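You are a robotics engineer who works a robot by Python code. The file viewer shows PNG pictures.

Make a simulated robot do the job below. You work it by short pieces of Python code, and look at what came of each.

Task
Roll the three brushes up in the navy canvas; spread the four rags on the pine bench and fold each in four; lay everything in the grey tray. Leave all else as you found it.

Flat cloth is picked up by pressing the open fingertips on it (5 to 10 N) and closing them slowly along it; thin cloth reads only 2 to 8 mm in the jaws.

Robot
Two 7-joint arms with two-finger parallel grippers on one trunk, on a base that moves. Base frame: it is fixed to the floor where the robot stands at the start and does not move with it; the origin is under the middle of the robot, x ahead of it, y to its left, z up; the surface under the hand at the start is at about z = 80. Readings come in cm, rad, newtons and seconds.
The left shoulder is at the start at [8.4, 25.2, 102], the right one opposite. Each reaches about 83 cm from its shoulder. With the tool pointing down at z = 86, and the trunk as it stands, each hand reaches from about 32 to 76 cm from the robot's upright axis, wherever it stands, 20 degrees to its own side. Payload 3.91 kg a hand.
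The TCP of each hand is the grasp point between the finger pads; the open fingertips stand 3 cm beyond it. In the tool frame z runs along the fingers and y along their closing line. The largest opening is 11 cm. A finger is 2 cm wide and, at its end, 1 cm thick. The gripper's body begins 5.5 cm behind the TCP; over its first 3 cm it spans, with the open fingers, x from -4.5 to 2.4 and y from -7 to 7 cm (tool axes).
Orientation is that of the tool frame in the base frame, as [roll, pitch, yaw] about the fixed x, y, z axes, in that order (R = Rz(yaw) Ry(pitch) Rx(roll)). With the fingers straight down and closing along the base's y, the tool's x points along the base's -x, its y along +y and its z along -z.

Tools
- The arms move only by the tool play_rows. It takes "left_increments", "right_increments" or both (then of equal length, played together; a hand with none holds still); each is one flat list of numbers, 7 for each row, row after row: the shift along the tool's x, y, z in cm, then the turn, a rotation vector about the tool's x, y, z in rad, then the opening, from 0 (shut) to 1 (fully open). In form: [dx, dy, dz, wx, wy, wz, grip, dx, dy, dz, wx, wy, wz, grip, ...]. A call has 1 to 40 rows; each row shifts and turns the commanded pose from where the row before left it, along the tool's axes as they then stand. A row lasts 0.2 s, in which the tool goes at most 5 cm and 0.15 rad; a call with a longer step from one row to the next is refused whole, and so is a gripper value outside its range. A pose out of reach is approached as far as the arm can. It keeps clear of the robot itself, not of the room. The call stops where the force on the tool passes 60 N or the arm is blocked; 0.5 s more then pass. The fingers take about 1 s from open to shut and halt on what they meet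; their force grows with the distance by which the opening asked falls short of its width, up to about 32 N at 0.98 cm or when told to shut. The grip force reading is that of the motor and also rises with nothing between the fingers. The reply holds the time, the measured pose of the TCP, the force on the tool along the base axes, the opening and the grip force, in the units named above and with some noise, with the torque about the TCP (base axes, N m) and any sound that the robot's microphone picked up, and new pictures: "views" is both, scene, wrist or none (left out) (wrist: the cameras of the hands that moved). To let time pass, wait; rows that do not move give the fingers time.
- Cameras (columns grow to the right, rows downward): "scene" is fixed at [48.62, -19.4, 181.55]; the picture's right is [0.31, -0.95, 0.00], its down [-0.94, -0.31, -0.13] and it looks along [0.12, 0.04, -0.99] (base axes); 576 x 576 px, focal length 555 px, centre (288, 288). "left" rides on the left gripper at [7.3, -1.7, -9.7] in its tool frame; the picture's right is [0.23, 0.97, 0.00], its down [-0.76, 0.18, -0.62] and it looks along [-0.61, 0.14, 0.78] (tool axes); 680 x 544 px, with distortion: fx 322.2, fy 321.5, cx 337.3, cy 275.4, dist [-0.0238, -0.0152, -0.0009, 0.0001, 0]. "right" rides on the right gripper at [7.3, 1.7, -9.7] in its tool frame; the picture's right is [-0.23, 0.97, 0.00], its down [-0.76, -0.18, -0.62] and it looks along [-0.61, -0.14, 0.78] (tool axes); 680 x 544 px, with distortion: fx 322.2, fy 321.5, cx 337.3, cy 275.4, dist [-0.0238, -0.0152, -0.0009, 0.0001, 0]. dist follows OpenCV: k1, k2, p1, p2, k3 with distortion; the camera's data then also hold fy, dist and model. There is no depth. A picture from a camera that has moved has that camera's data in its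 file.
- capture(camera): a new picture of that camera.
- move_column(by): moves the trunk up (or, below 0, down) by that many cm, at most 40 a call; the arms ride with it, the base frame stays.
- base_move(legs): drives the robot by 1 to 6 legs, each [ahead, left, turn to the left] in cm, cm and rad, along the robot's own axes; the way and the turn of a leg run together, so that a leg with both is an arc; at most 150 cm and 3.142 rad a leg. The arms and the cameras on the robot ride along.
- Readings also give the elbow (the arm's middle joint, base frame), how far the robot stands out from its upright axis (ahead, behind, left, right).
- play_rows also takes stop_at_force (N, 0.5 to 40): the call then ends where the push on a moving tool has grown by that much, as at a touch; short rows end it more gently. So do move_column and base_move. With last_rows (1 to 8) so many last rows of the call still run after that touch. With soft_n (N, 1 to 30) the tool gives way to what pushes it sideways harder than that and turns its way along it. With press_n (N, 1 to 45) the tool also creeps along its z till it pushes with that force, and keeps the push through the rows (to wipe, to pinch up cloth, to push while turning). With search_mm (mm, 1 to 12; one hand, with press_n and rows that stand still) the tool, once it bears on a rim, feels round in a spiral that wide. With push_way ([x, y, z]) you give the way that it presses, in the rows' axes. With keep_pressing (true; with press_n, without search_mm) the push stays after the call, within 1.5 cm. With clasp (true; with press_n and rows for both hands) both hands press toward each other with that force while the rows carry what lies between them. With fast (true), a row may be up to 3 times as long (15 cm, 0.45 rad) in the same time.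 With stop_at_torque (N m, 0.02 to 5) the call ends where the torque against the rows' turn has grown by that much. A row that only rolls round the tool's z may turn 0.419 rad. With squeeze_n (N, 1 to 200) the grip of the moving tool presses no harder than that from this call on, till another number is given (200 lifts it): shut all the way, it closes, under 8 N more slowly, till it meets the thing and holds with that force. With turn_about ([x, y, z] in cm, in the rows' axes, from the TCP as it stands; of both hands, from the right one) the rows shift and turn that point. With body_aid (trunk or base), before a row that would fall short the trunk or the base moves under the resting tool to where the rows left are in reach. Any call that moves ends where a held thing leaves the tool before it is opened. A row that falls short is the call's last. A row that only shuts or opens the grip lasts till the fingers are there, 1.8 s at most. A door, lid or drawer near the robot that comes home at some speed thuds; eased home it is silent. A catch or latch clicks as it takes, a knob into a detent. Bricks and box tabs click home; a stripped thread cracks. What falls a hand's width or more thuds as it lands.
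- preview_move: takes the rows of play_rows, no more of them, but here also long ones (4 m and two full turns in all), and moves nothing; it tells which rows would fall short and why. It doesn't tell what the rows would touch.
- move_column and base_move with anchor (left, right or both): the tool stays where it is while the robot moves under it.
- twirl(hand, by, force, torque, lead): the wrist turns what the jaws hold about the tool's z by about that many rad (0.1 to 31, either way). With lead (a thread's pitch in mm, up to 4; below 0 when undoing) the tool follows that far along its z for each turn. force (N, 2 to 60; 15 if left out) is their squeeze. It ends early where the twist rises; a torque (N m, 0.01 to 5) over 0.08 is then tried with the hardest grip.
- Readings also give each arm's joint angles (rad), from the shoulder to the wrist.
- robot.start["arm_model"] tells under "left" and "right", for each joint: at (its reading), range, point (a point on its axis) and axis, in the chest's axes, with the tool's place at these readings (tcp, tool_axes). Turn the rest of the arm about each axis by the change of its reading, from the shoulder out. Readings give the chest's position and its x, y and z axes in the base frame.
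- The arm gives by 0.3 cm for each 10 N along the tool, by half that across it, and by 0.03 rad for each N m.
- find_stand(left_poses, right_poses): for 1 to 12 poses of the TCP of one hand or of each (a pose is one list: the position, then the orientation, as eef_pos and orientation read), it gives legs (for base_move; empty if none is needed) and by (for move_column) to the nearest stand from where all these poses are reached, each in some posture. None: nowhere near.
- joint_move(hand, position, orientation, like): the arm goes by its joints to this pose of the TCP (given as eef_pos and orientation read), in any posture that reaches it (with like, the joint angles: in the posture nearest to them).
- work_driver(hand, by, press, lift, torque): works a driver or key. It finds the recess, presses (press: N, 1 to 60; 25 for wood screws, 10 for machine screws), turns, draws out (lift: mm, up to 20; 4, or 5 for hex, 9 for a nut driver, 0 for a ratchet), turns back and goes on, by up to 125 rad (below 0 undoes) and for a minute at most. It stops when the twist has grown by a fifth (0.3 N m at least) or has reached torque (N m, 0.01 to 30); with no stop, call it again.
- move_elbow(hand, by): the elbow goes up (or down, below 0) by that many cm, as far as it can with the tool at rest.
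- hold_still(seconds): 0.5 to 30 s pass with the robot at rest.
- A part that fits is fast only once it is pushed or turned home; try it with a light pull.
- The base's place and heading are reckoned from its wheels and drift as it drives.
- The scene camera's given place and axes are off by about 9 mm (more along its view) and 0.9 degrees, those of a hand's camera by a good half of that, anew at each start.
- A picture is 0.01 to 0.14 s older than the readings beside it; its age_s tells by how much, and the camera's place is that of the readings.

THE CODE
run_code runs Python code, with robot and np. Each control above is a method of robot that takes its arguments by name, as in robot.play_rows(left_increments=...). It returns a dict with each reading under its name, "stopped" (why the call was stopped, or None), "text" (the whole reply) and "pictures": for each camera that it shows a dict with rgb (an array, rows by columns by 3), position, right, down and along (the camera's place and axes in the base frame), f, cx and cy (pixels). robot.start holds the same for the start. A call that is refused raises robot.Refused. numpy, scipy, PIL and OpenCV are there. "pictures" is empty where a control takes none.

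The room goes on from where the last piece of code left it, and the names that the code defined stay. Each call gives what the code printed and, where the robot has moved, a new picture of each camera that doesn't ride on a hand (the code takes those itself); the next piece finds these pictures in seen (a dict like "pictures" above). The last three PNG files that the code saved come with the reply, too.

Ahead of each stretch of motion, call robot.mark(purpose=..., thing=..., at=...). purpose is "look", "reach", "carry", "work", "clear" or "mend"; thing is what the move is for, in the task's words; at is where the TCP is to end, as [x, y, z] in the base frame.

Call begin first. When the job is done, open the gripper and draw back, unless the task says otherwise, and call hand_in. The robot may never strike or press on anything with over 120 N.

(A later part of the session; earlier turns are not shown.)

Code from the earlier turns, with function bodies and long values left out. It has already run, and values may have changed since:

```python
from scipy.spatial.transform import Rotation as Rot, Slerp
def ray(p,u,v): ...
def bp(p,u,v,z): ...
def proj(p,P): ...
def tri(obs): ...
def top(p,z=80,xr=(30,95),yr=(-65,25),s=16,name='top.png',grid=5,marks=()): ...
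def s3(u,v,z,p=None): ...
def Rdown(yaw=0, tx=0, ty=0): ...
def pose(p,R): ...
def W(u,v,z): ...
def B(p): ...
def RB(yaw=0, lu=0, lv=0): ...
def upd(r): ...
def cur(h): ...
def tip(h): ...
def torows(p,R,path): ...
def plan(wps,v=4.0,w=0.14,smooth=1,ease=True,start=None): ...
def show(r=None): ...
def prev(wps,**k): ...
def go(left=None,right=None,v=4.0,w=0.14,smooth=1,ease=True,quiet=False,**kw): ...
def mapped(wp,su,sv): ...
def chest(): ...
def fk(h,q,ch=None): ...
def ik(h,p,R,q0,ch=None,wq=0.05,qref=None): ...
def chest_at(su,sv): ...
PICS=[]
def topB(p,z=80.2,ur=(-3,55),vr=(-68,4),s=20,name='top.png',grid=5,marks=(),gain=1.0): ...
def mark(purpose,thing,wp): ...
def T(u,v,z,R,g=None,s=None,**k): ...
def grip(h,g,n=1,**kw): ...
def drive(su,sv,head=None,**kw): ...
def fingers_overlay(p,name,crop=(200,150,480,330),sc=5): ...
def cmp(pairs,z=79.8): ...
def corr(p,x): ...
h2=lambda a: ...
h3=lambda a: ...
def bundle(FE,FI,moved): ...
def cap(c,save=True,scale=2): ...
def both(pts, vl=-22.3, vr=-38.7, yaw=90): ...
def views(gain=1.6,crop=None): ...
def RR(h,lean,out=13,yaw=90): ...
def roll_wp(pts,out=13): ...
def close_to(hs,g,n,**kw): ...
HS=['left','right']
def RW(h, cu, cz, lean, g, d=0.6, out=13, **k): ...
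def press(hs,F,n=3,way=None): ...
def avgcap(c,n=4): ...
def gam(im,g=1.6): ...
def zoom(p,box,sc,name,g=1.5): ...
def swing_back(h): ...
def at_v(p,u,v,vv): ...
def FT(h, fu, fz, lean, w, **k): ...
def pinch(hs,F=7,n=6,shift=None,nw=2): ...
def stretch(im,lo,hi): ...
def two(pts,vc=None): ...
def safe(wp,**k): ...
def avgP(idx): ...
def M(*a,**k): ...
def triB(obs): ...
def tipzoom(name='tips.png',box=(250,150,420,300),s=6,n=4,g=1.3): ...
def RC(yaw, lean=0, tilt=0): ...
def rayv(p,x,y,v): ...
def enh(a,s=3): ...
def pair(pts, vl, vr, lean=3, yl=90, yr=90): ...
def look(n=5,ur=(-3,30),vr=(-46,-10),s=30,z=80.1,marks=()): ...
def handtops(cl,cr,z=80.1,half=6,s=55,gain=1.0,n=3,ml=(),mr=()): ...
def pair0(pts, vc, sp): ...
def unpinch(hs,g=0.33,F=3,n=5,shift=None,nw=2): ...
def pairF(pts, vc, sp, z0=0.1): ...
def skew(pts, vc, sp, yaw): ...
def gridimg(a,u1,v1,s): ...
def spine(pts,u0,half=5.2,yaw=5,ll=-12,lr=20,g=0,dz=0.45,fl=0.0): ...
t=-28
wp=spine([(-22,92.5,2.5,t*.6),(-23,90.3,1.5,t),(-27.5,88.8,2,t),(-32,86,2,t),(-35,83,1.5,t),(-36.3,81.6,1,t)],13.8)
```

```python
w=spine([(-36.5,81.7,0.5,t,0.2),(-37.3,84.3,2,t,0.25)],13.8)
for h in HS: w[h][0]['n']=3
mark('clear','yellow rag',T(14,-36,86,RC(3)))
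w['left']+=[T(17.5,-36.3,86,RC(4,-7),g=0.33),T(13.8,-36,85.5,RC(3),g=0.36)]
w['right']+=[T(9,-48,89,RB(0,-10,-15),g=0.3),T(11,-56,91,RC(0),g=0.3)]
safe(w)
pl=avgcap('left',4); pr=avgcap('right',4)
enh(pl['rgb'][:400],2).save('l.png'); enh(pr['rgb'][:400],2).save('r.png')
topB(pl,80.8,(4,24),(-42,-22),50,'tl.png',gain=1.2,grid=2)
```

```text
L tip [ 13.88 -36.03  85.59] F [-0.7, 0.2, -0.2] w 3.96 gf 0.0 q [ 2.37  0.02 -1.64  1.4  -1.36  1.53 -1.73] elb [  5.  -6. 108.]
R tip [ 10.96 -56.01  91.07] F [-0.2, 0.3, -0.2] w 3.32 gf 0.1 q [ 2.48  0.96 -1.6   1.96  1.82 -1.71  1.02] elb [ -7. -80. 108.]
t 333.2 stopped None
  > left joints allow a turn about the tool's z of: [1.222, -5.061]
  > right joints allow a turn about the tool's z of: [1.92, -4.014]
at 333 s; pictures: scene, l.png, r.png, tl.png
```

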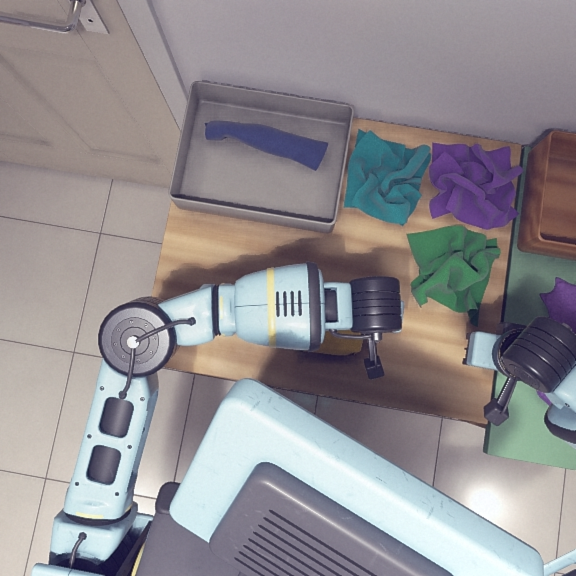

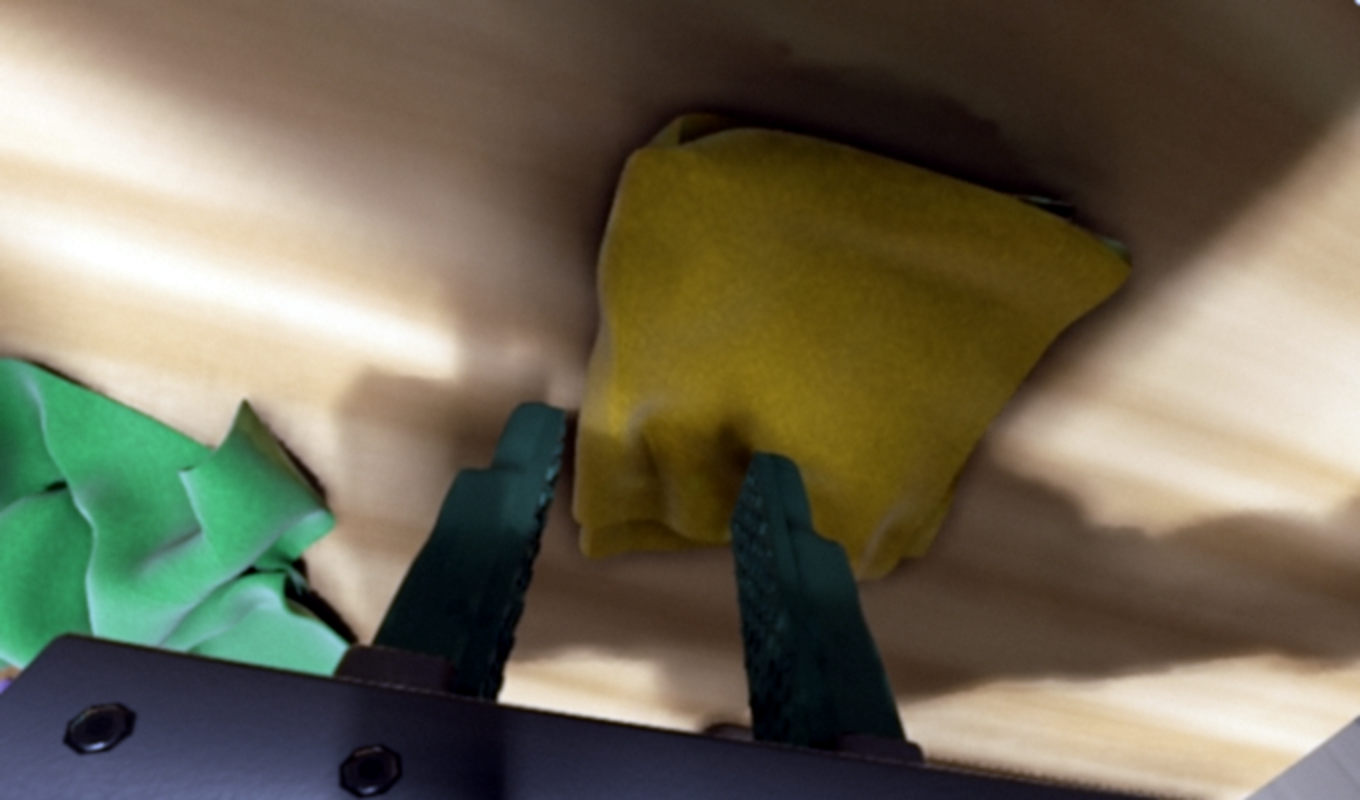

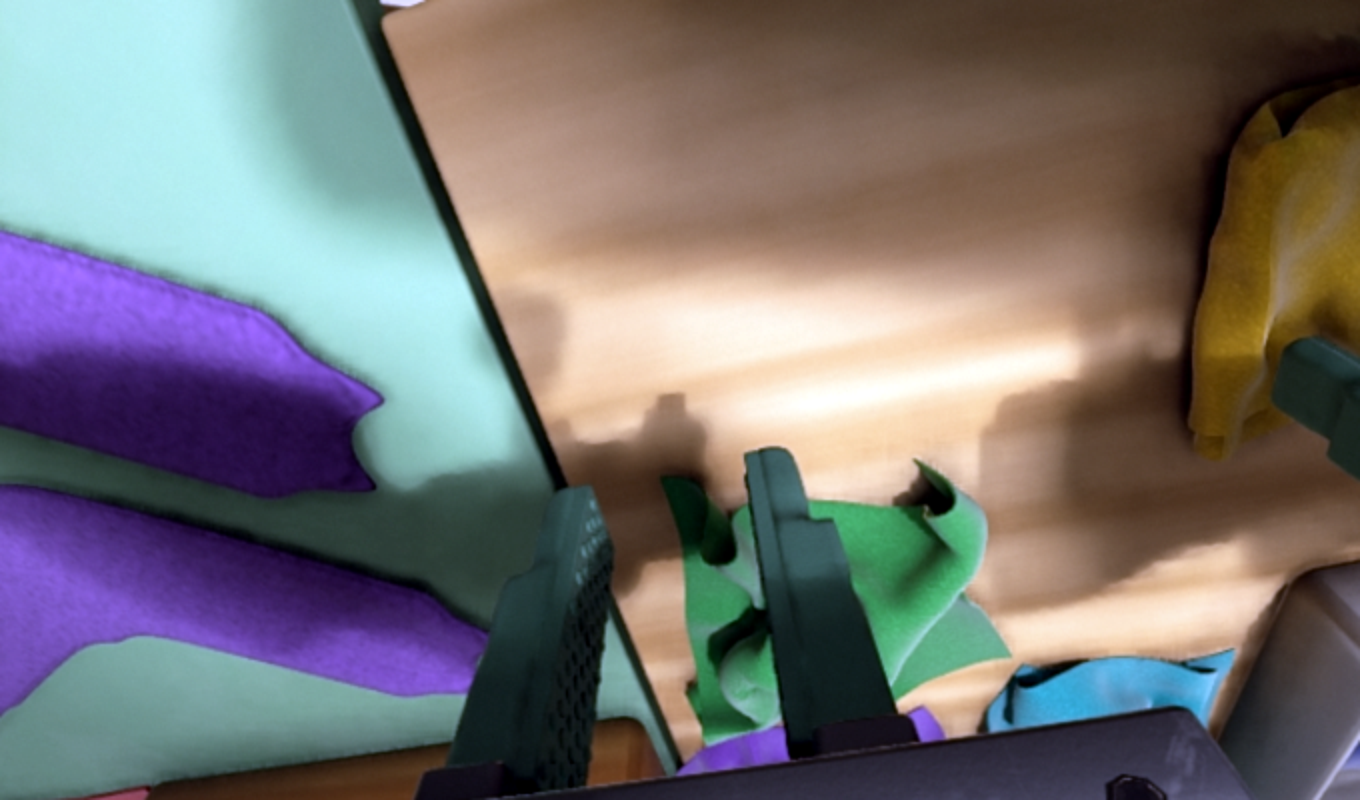

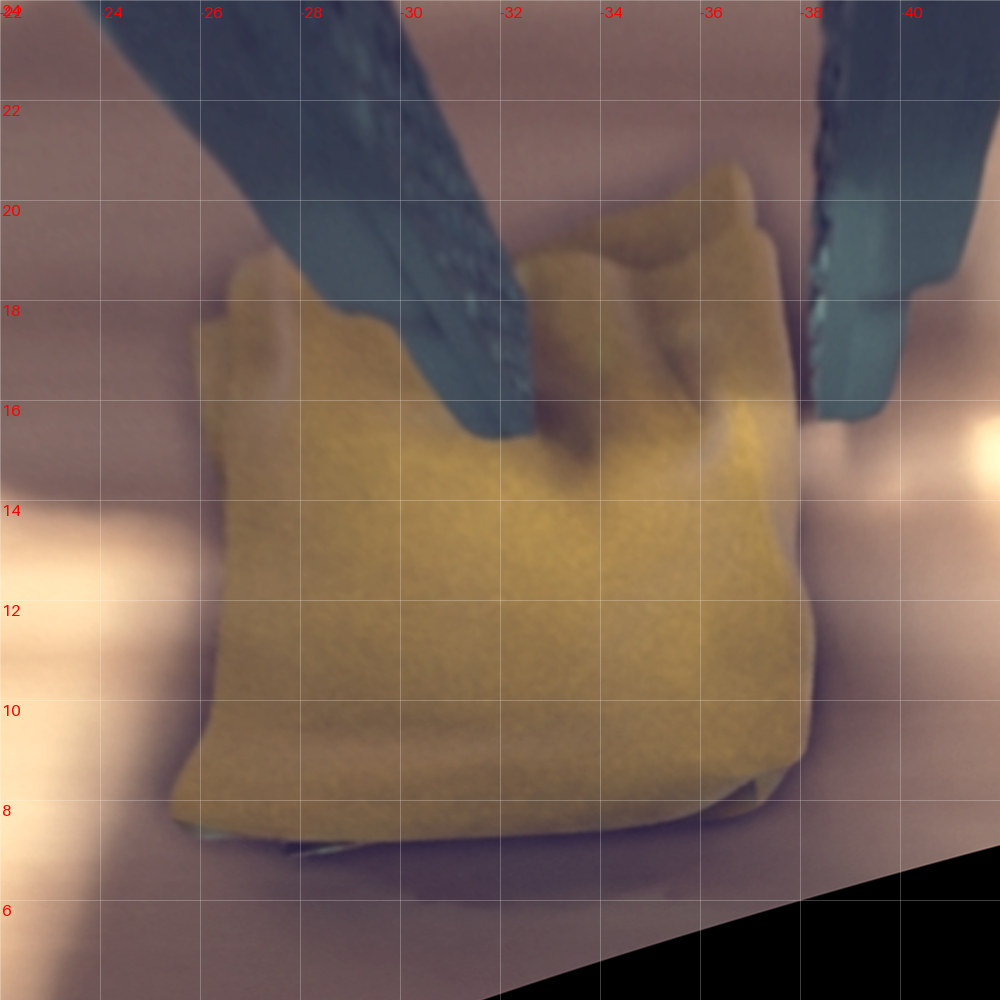

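```python
RL=RC(2,6)
gl=T(13.3,-36.85,80.9,RL,g=0.33,s=1.5)
mark('reach','yellow rag',gl)
safe({'left':[gl]},quiet=True)
pinch(['left'],F=5,n=7,nw=2,shift={'left':(-0.05,1.6)})
tipzoom(box=(160,100,500,330),s=3)
```

```text
L tip [ 13.37 -35.26  80.11] F [0.0, -0.7, 4.7] w 0.31 gf 32.1 q [ 2.32  0.06 -1.73  1.55 -1.53  1.42 -1.63] elb [  5.  -5. 106.]
R tip [ 10.95 -56.02  91.07] F [0.0, 0.1, -0.2] w 3.32 gf 0.1 q [ 2.48  0.96 -1.6   1.96  1.82 -1.71  1.02] elb [ -7. -80. 108.]
t 337.1 stopped None
  > left joints allow a turn about the tool's z of: [1.222, -4.538]
at 337 s; pictures: scene, tips.png
```

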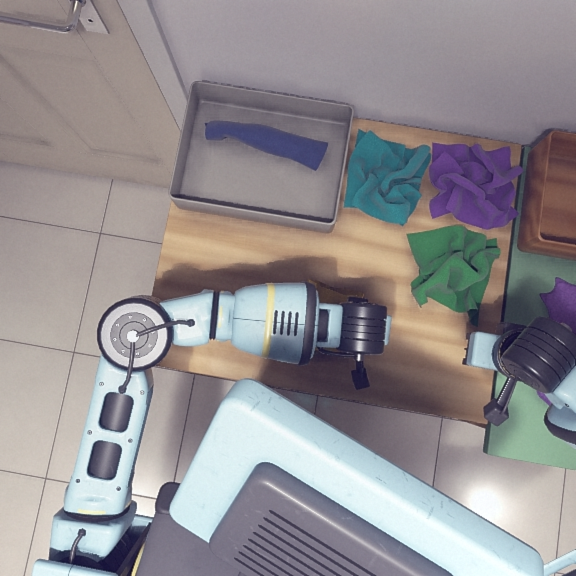

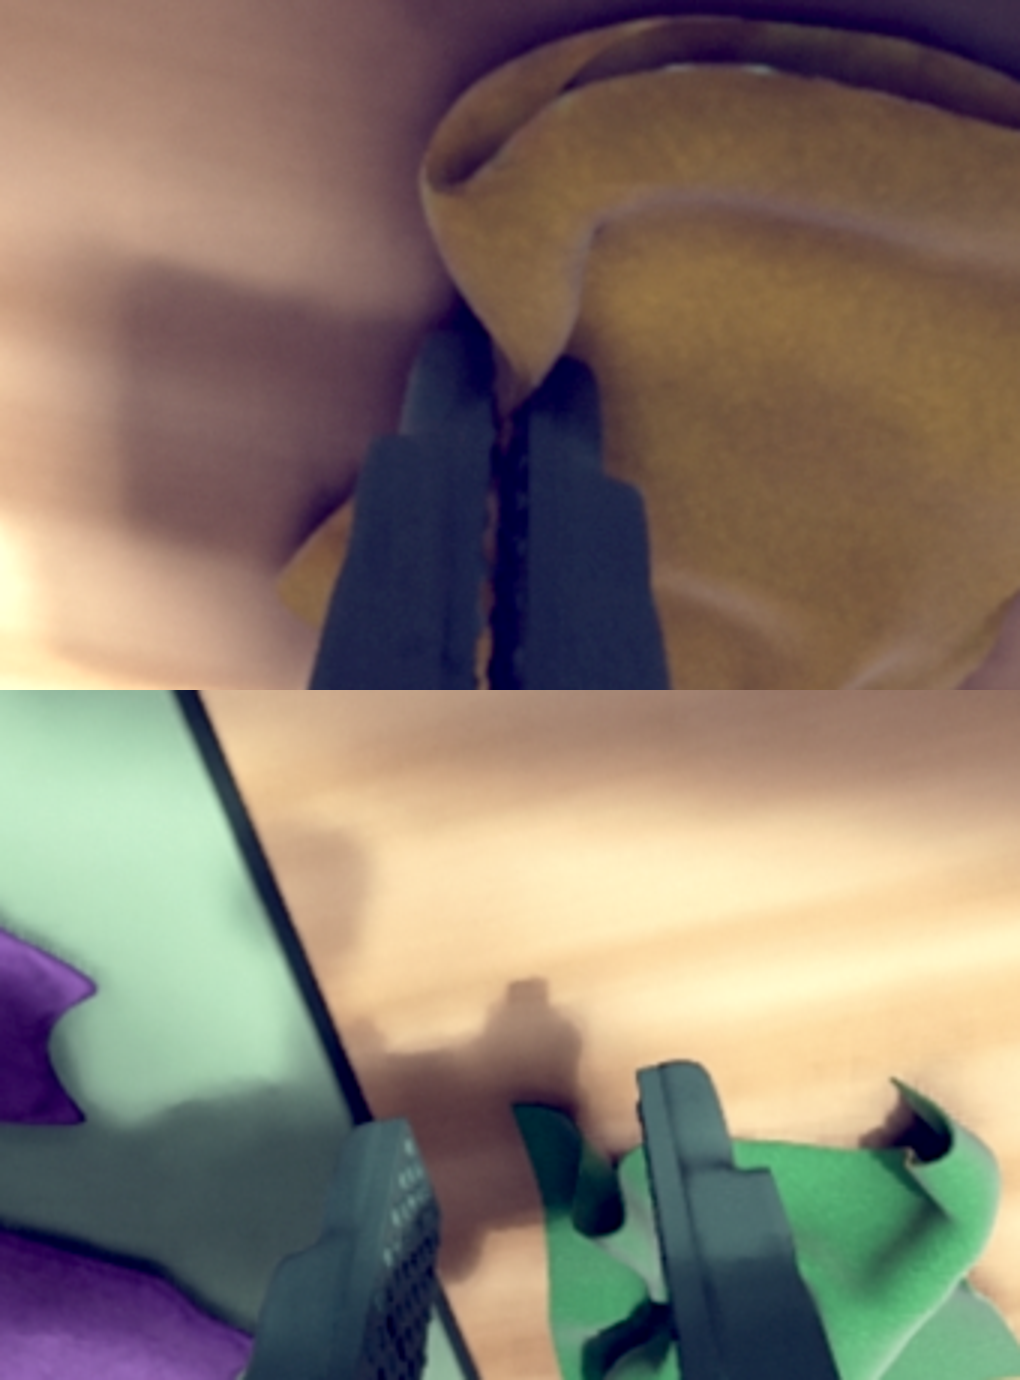

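```python
mark('carry','yellow rag',T(36.3,-12.3,82,RC(0,14)))
safe({'left':[T(13.4,-33.5,86,RC(2,6),g=0,s=2),T(15,-28.5,94,RC(1,7),g=0,s=2.5)]})
pl=avgcap('left',4); pr=avgcap('right',4)
enh(pl['rgb'][:400],2).save('l.png'); enh(pr['rgb'][0:400,380:680],3).save('r.png'); ps=look()
```

```text
L tip [ 14.92 -28.44  93.76] F [-0.7, 0.3, 0.0] w 0.31 gf 31.5 q [ 2.52  0.24 -1.58  1.59 -1.36  1.61 -1.77] elb [  3.   1. 113.]
R tip [ 10.98 -56.02  91.07] F [0.0, -0.1, -0.3] w 3.32 gf 0.1 q [ 2.49  0.96 -1.6   1.96  1.82 -1.71  1.02] elb [ -7. -80. 108.]
t 339.5 stopped None
  > left joints allow a turn about the tool's z of: [1.222, -4.887]
at 341 s; pictures: scene, l.png, r.png, top.png
```

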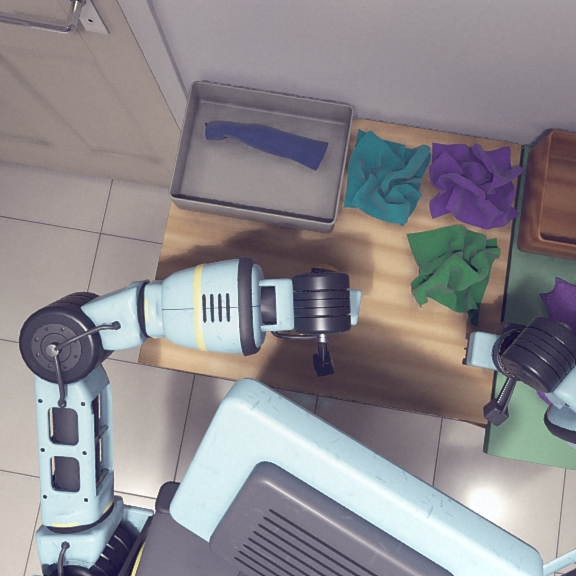

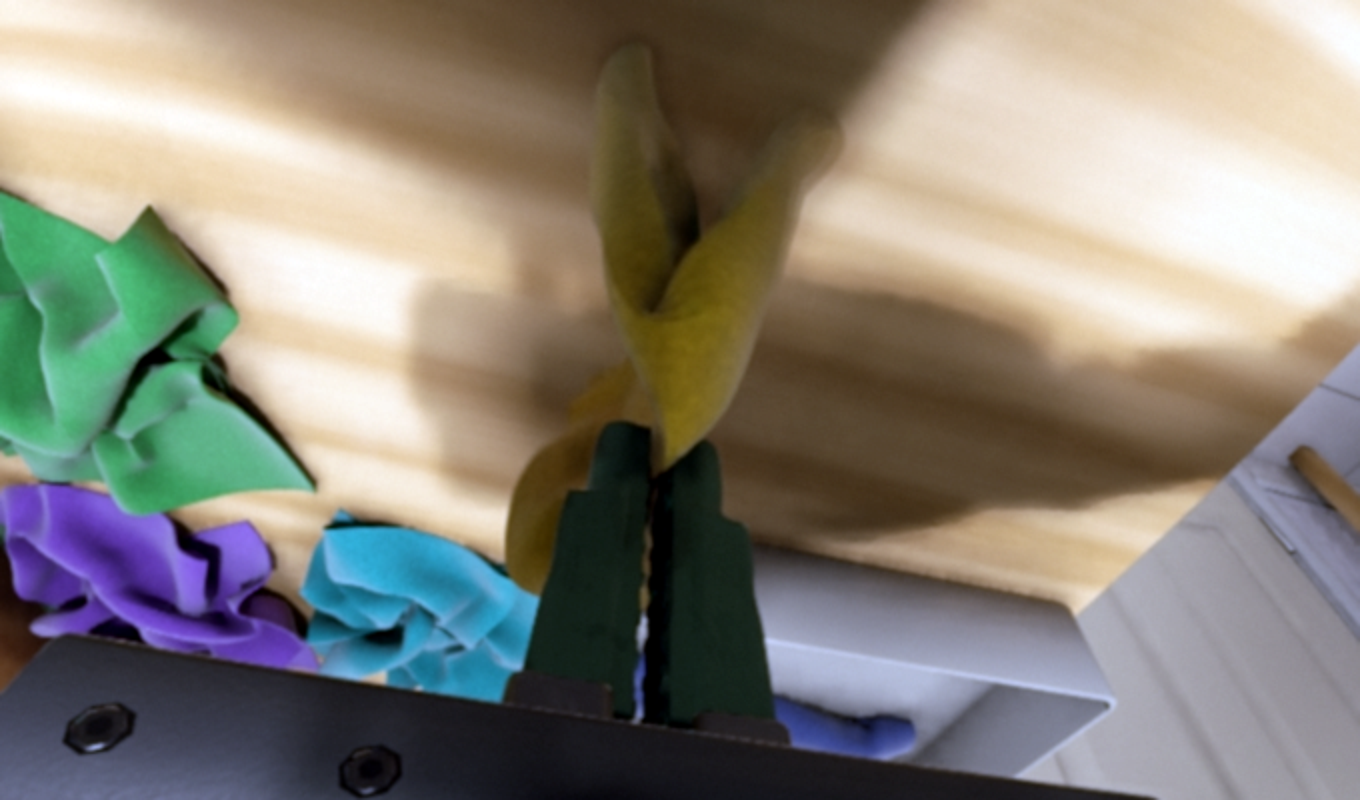

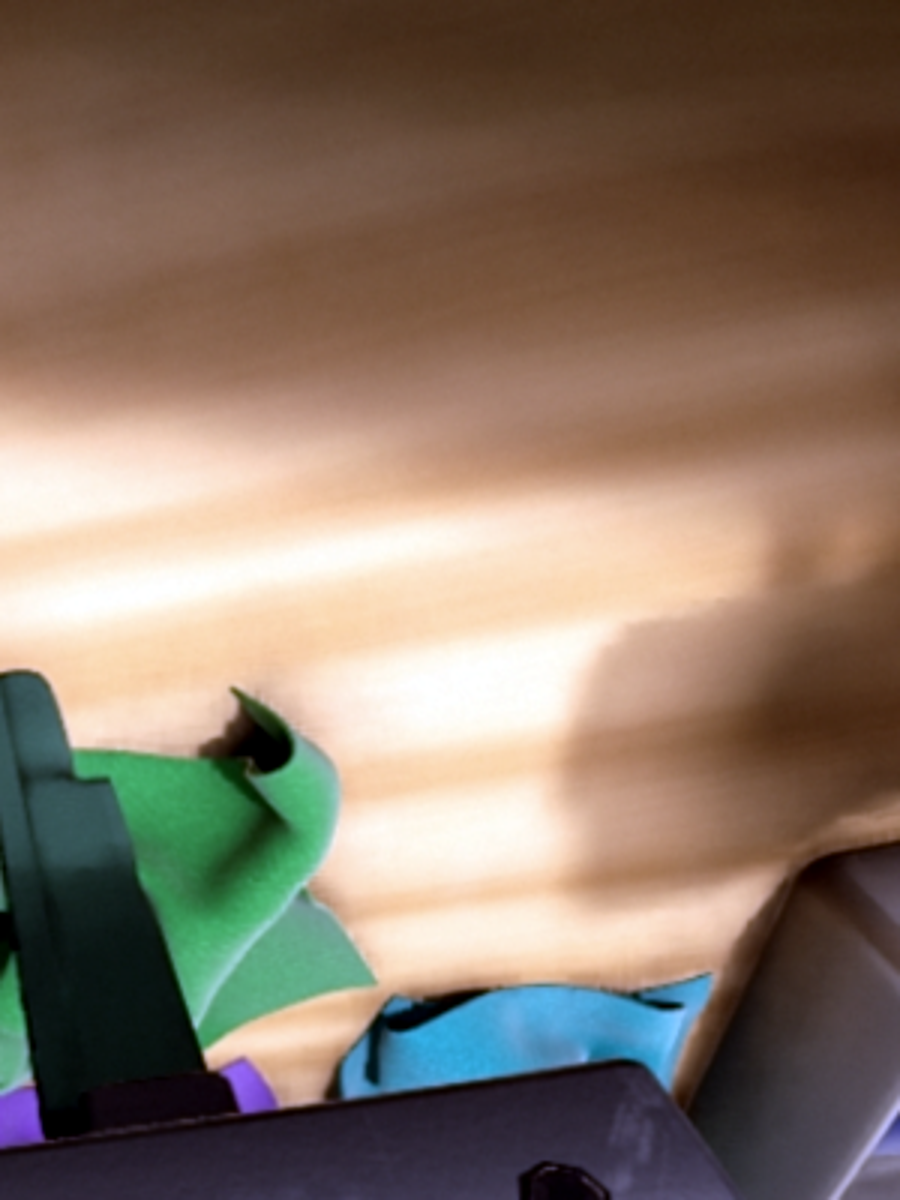

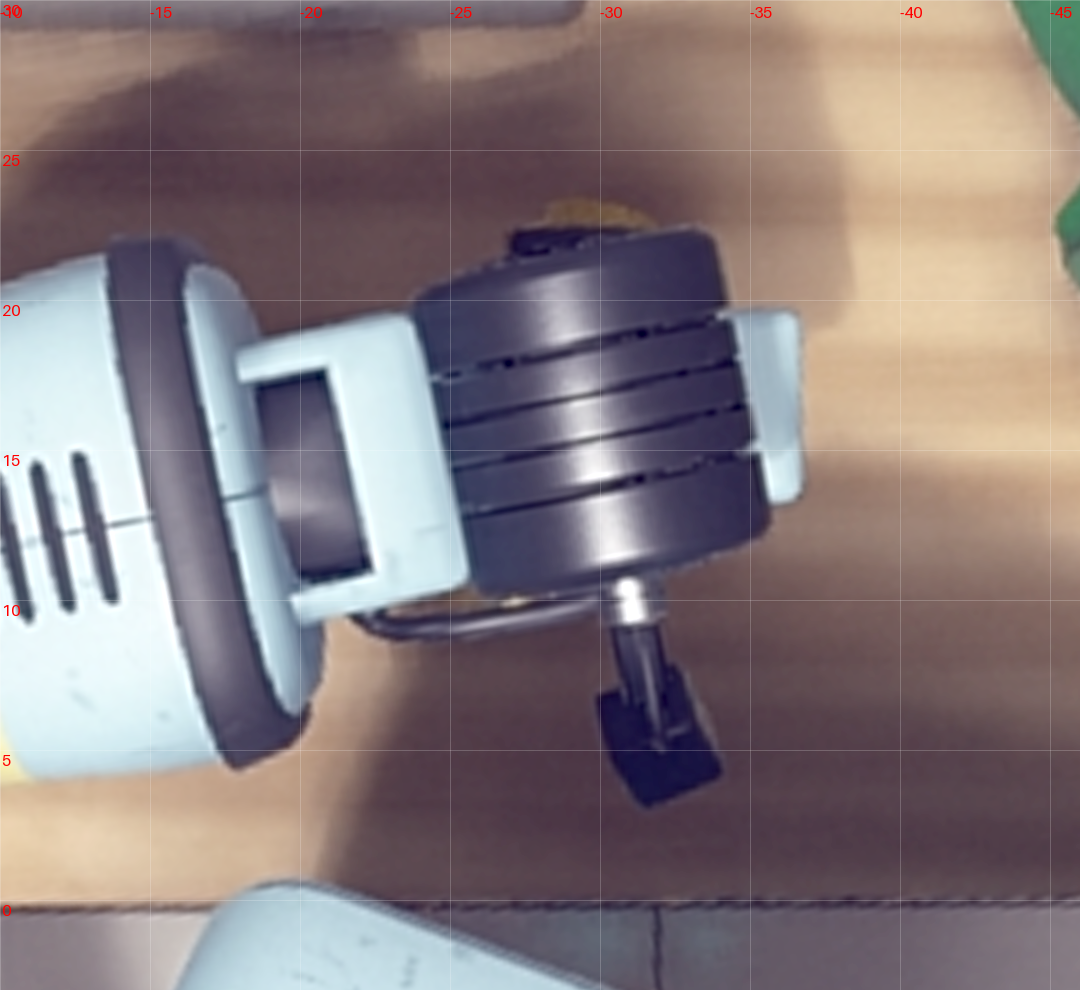

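```python
def trayway(v0,zf=80.0,u=36.2,lean=15,run=10.4):
    Rr=lambda t:RB(0,-lean,t)
    return [T(24,v0-2,98,RB(0,-11,0),g=0,s=3.5),T(u-2,v0+1.5,98,Rr(0),g=0,s=3),T(u,v0+1.5,zf+13.5,Rr(0),g=0,s=2.5),T(u,v0,zf+10.3,Rr(-4),g=0,s=1.8),
            T(u,v0-4,zf+7.6,Rr(-8),g=0,s=2),T(u,v0-run+2,zf+3.6,Rr(-8),g=0,s=1.8),T(u,v0-run,zf+1.9,Rr(-5),g=0,s=1)]
w=trayway(-14.8)
mark('carry','yellow rag',w[-1])
safe({'left':w})
pl=avgcap('left',4); enh(pl['rgb'][:400],2).save('l.png')
topB(pl,81,(26,50),(-32,-4),40,'tl.png',gain=1.0,grid=2);
```

```text
L tip [ 36.16 -25.28  81.89] F [-0.3, 0.6, 0.2] w 0.31 gf 32.0 q [ 2.25 -0.09 -1.72  0.59 -1.64  1.4  -2.44] elb [  5. -10. 103.]
R tip [ 10.97 -56.01  91.07] F [-0.1, 0.1, -0.4] w 3.32 gf 0.1 q [ 2.48  0.96 -1.6   1.96  1.82 -1.71  1.02] elb [ -7. -80. 108.]
t 346.1 stopped None
  > left joints allow a turn about the tool's z of: [0.524, -5.411]
at 346 s; pictures: scene, l.png, tl.png
```

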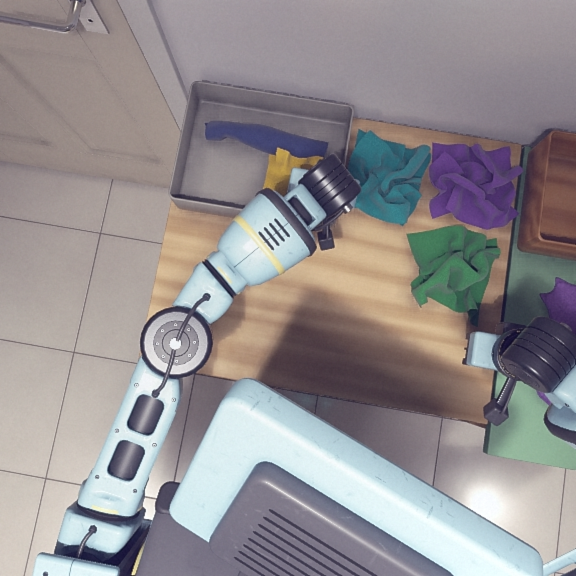

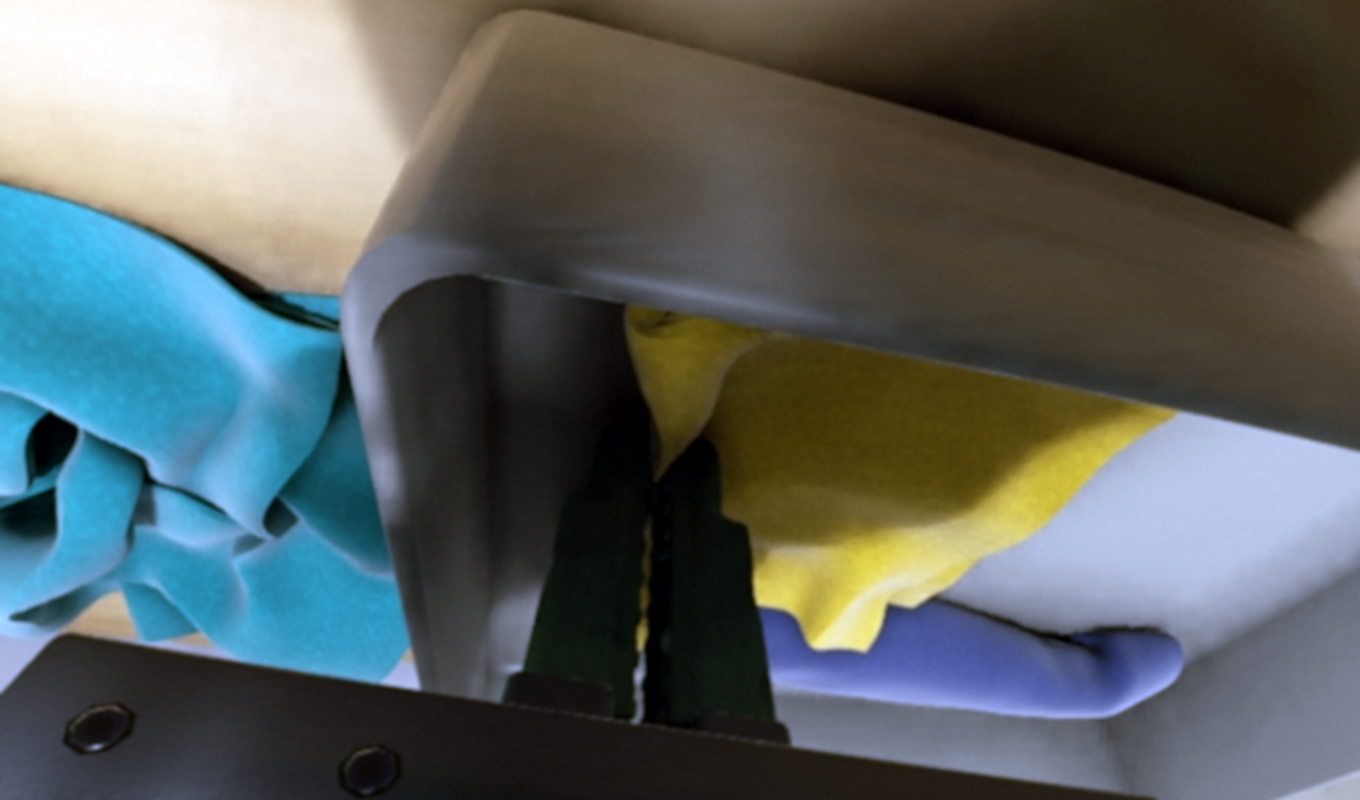

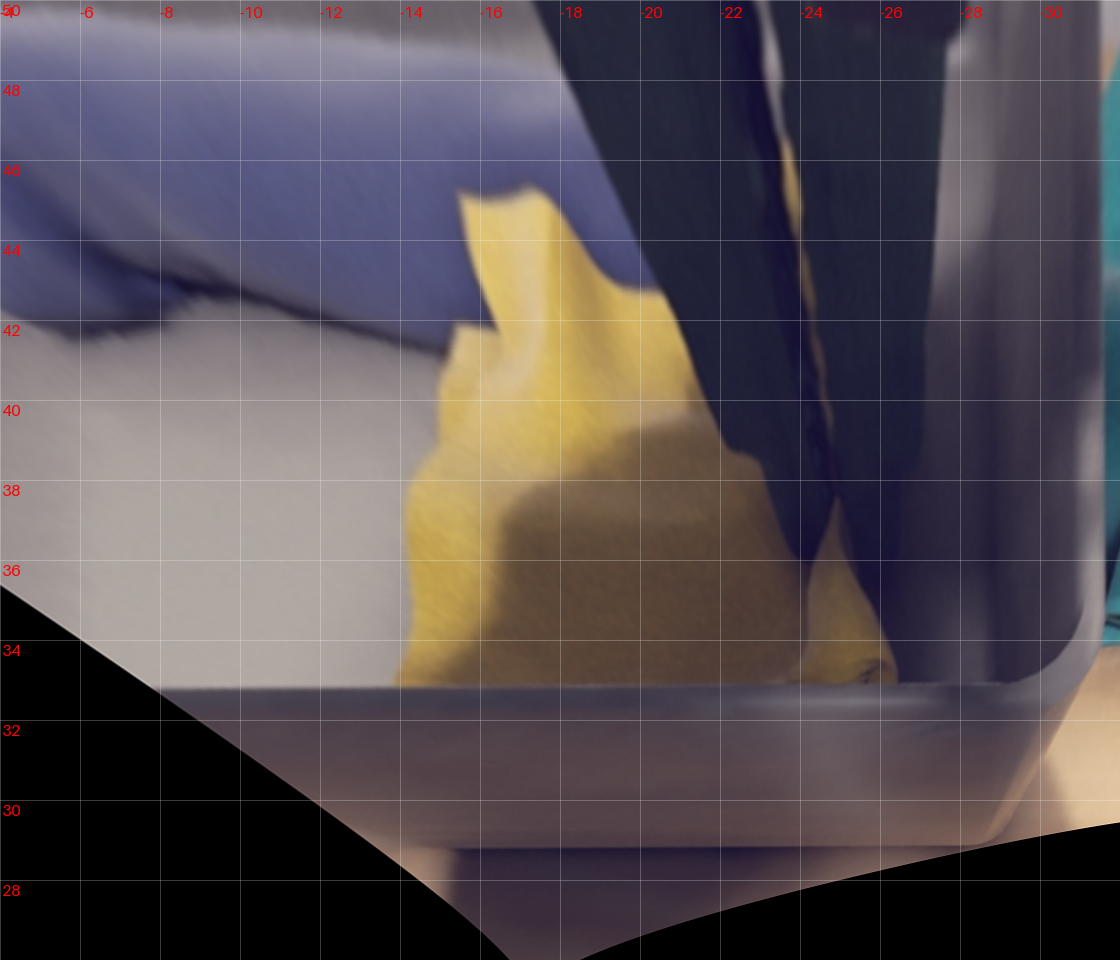

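```python
Rr=RB(0,-15,-5)
w=[T(36.1,-25.6,81.9,Rr,g=0.15,n=3),T(35.3,-25.4,85.5,Rr,g=0.17,s=2),T(32,-26,90.5,RB(0,-13,-2),g=0.2,s=3),T(20,-35,91.5,RB(0,-3,4),g=0.27),T(15,-40,91,RB(0,0,8),g=0.27)]
mark('clear','yellow rag',w[-1])
safe({'left':w})
pl=avgcap('left',5); pr=avgcap('right',5)
enh(pl['rgb'][100:400,0:340],4).save('l.png'); enh(pr['rgb'][180:400,300:560],5).save('r.png'); ps=look(ur=(10,53),vr=(-64,-10),s=22)
```

```text
L tip [ 15.04 -40.05  91.14] F [-0.4, 0.4, 0.0] w 3.09 gf 0.0 q [ 2.39 -0.03 -1.5   1.26 -1.35  1.55 -1.83] elb [  4.  -8. 109.]
R tip [ 10.98 -56.01  91.07] F [-0.1, -0.1, -0.2] w 3.32 gf 0.0 q [ 2.48  0.96 -1.6   1.96  1.82 -1.71  1.02] elb [ -7. -80. 108.]
t 349.5 stopped None
  > left joints allow a turn about the tool's z of: [1.047, -5.061]
at 350 s; pictures: scene, l.png, r.png, top.png
```

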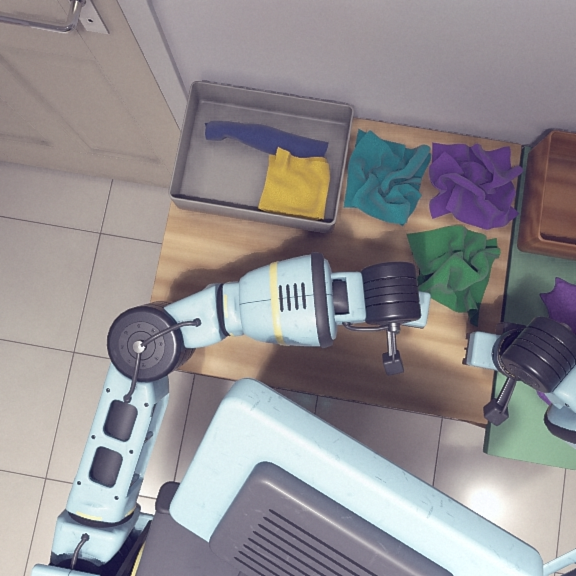

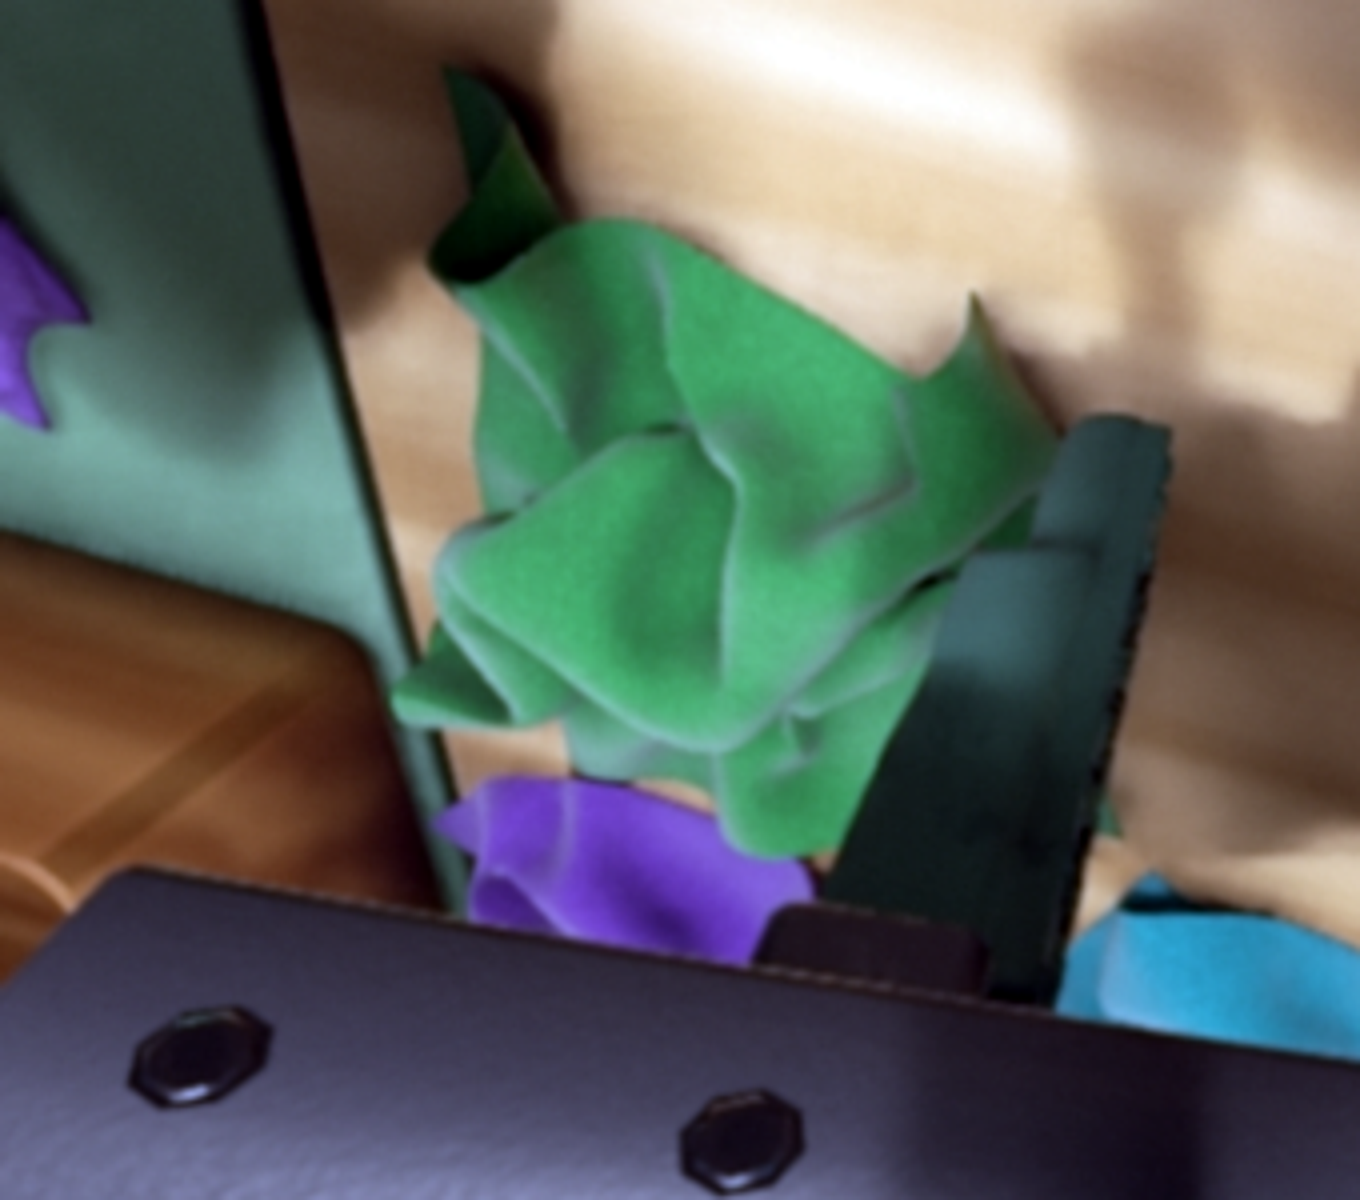

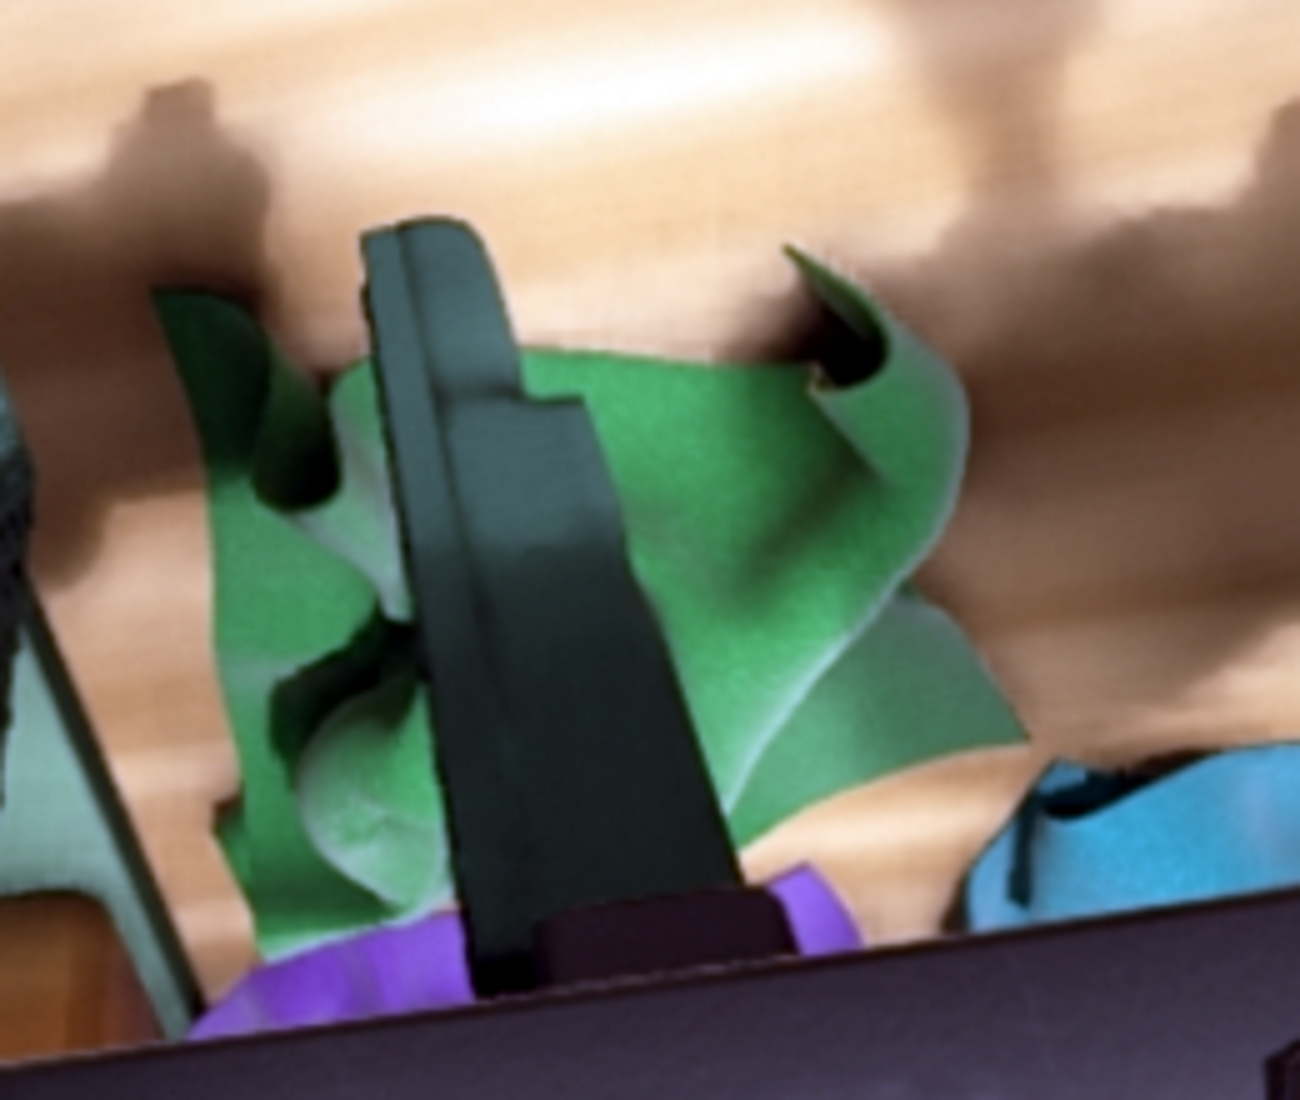

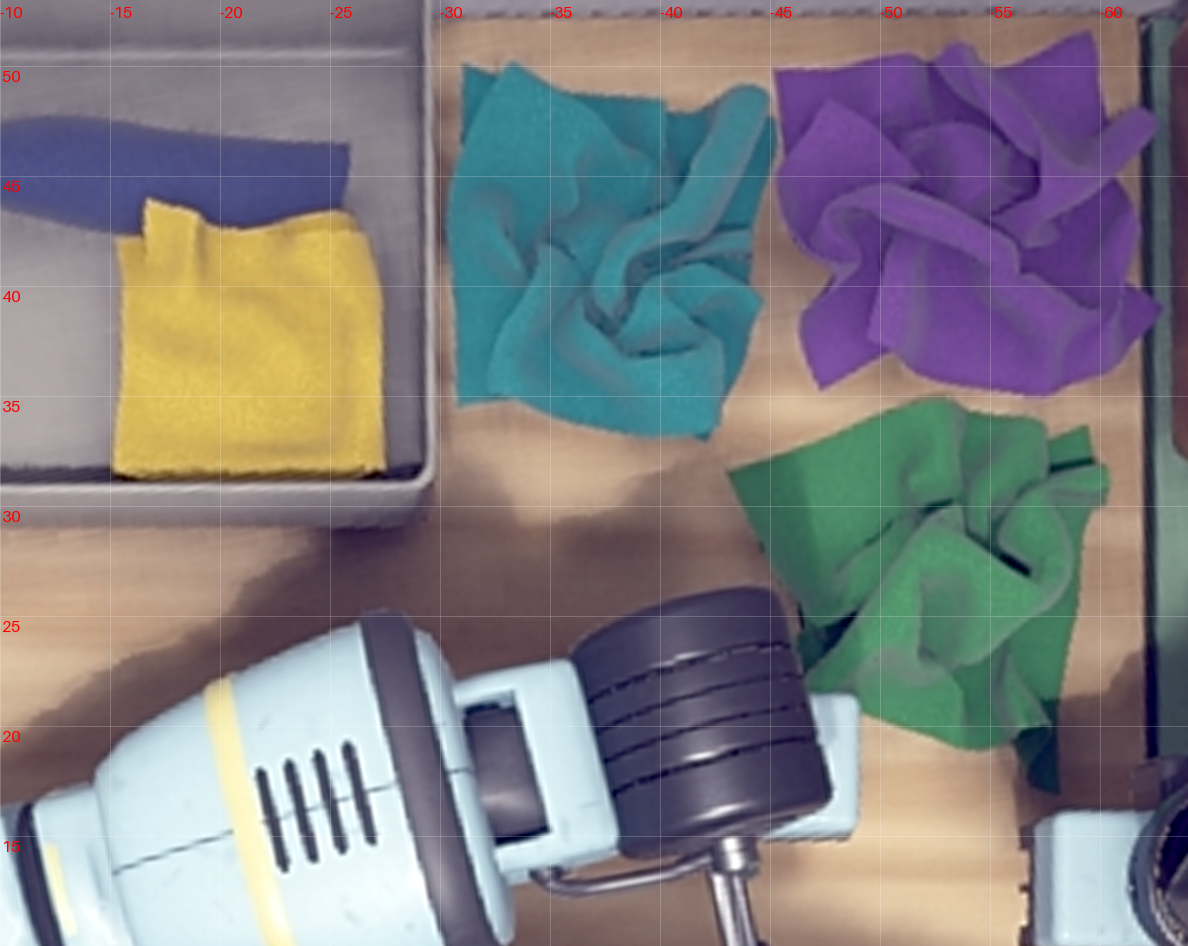

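```python
Lp=lambda x,y:(pl,x/4,100+y/4); Rp=lambda x,y:(pr,300+x/5,180+y/5)
print('NL',triB([Lp(975,290),Rp(785,245)]))
print('NR',triB([Lp(443,65),Rp(150,288)]))
print('arch',triB([Lp(895,375),Rp(815,388)]))
print('right ridge',triB([Lp(440,275),Rp(262,495)]))
print('right valley',triB([Lp(510,120),Rp(262,320)]))
print('side kink',triB([Lp(1060,440),Rp(960,385)]))
for z in (80.1,): print(B(bp(*Lp(640,220),z)),B(bp(*Rp(530,348),z)),B(bp(*Rp(740,362),z)))
# earlier views
for i,q in enumerate(PICS[-140:]):
    if q['cam']!='scene' and i%4==0: print(len(PICS)-140+i,q['cam'],q['st']['clock'],B(np.array(q['position'])).round(0))
```

```text
NL (array([ 18.35, -47.76,  80.16]), [0.06, 0.06])
NR (array([ 16.78, -58.12,  80.24]), [0.09, 0.09])
arch (array([ 19.08, -48.1 ,  83.03]), [0.0, 0.0])
right ridge (array([ 19.68, -56.88,  82.66]), [0.12, 0.12])
right valley (array([ 17.22, -56.32,  81.06]), [0.01, 0.01])
side kink (array([ 20.28, -45.44,  81.85]), [0.17, 0.17])
[ 18.92 -54.56  80.1 ] [ 19.42 -52.04  80.1 ] [ 20.54 -48.52  80.1 ]
391 left 289.8 [ 10. -20.  99.]
399 left 300.1 [  7. -31.  92.]
403 right 300.1 [  8. -54. 105.]
411 left 300.1 [  7. -31.  92.]
415 left 300.1 [  7. -31.  92.]
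419 right 300.1 [  8. -54. 105.]
423 left 301.5 [  7. -31.  97.]
427 right 301.5 [  8. -54. 105.]
439 left 306.9 [ 12. -30.  99.]
443 right 306.9 [  8. -54. 105.]
451 left 310.0 [ 16. -31.  95.]
455 left 310.0 [ 16. -31.  95.]
459 right 310.0 [ -2. -29.  90.]
463 right 310.0 [ -2. -29.  90.]
467 left 322.1 [ 15. -31.  94.]
483 left 333.2 [  7. -38.  98.]
487 right 333.2 [  4. -54. 104.]
491 left 337.1 [  5. -37.  92.]
495 right 337.1 [  4. -54. 104.]
499 left 339.5 [  6. -30. 105.]
503 right 339.5 [  4. -54. 104.]
515 left 346.1 [ 26. -28.  92.]
519 left 349.5 [  8. -40. 104.]
523 right 349.5 [  4. -54. 104.]
at 350 s; pictures: none, as the robot has not moved
```

```python
RL=RB(38,-6,30); RRt=RB(3,0,-3)
def back(u,v,z,R,d,**k):
    q=B(W(u,v,z)-R.apply([0,0,d])); return T(*q,R,**k)
gl=T(19.35,-47.75,81.5,RL,g=0.3,s=1.5); gr=T(17.35,-56.9,80.55,RRt,g=0.27,s=1.5)
wp={'left':[T(17.5,-44.5,87,RL,g=0.3),back(19.35,-47.75,81.5,RL,3,g=0.3,s=2.5),gl],'right':[T(15.5,-57,86,RRt,g=0.27),T(16.9,-56.9,83,RRt,g=0.27,s=2.5),gr]}
mark('reach','green rag',gl)
safe(wp)
tipzoom(box=(200,130,480,320),s=4)
```

```text
L tip [ 19.37 -47.66  81.43] F [-0.7, 0.4, 0.3] w 3.39 gf 0.0 q [ 2.14 -0.04 -1.56  1.23 -1.54  1.04 -1.24] elb [  5.  -8. 101.]
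R tip [ 17.36 -56.88  80.5 ] F [-0.1, 0.0, -0.2] w 3.02 gf 0.0 q [ 2.27  0.9  -1.68  1.75  1.66 -1.5   0.79] elb [ -5. -79. 104.]
t 352.3 stopped None
  > left joints allow a turn about the tool's z of: [1.745, -4.189]
  > right joints allow a turn about the tool's z of: [2.094, -3.665]
at 352 s; pictures: scene, tips.png
```

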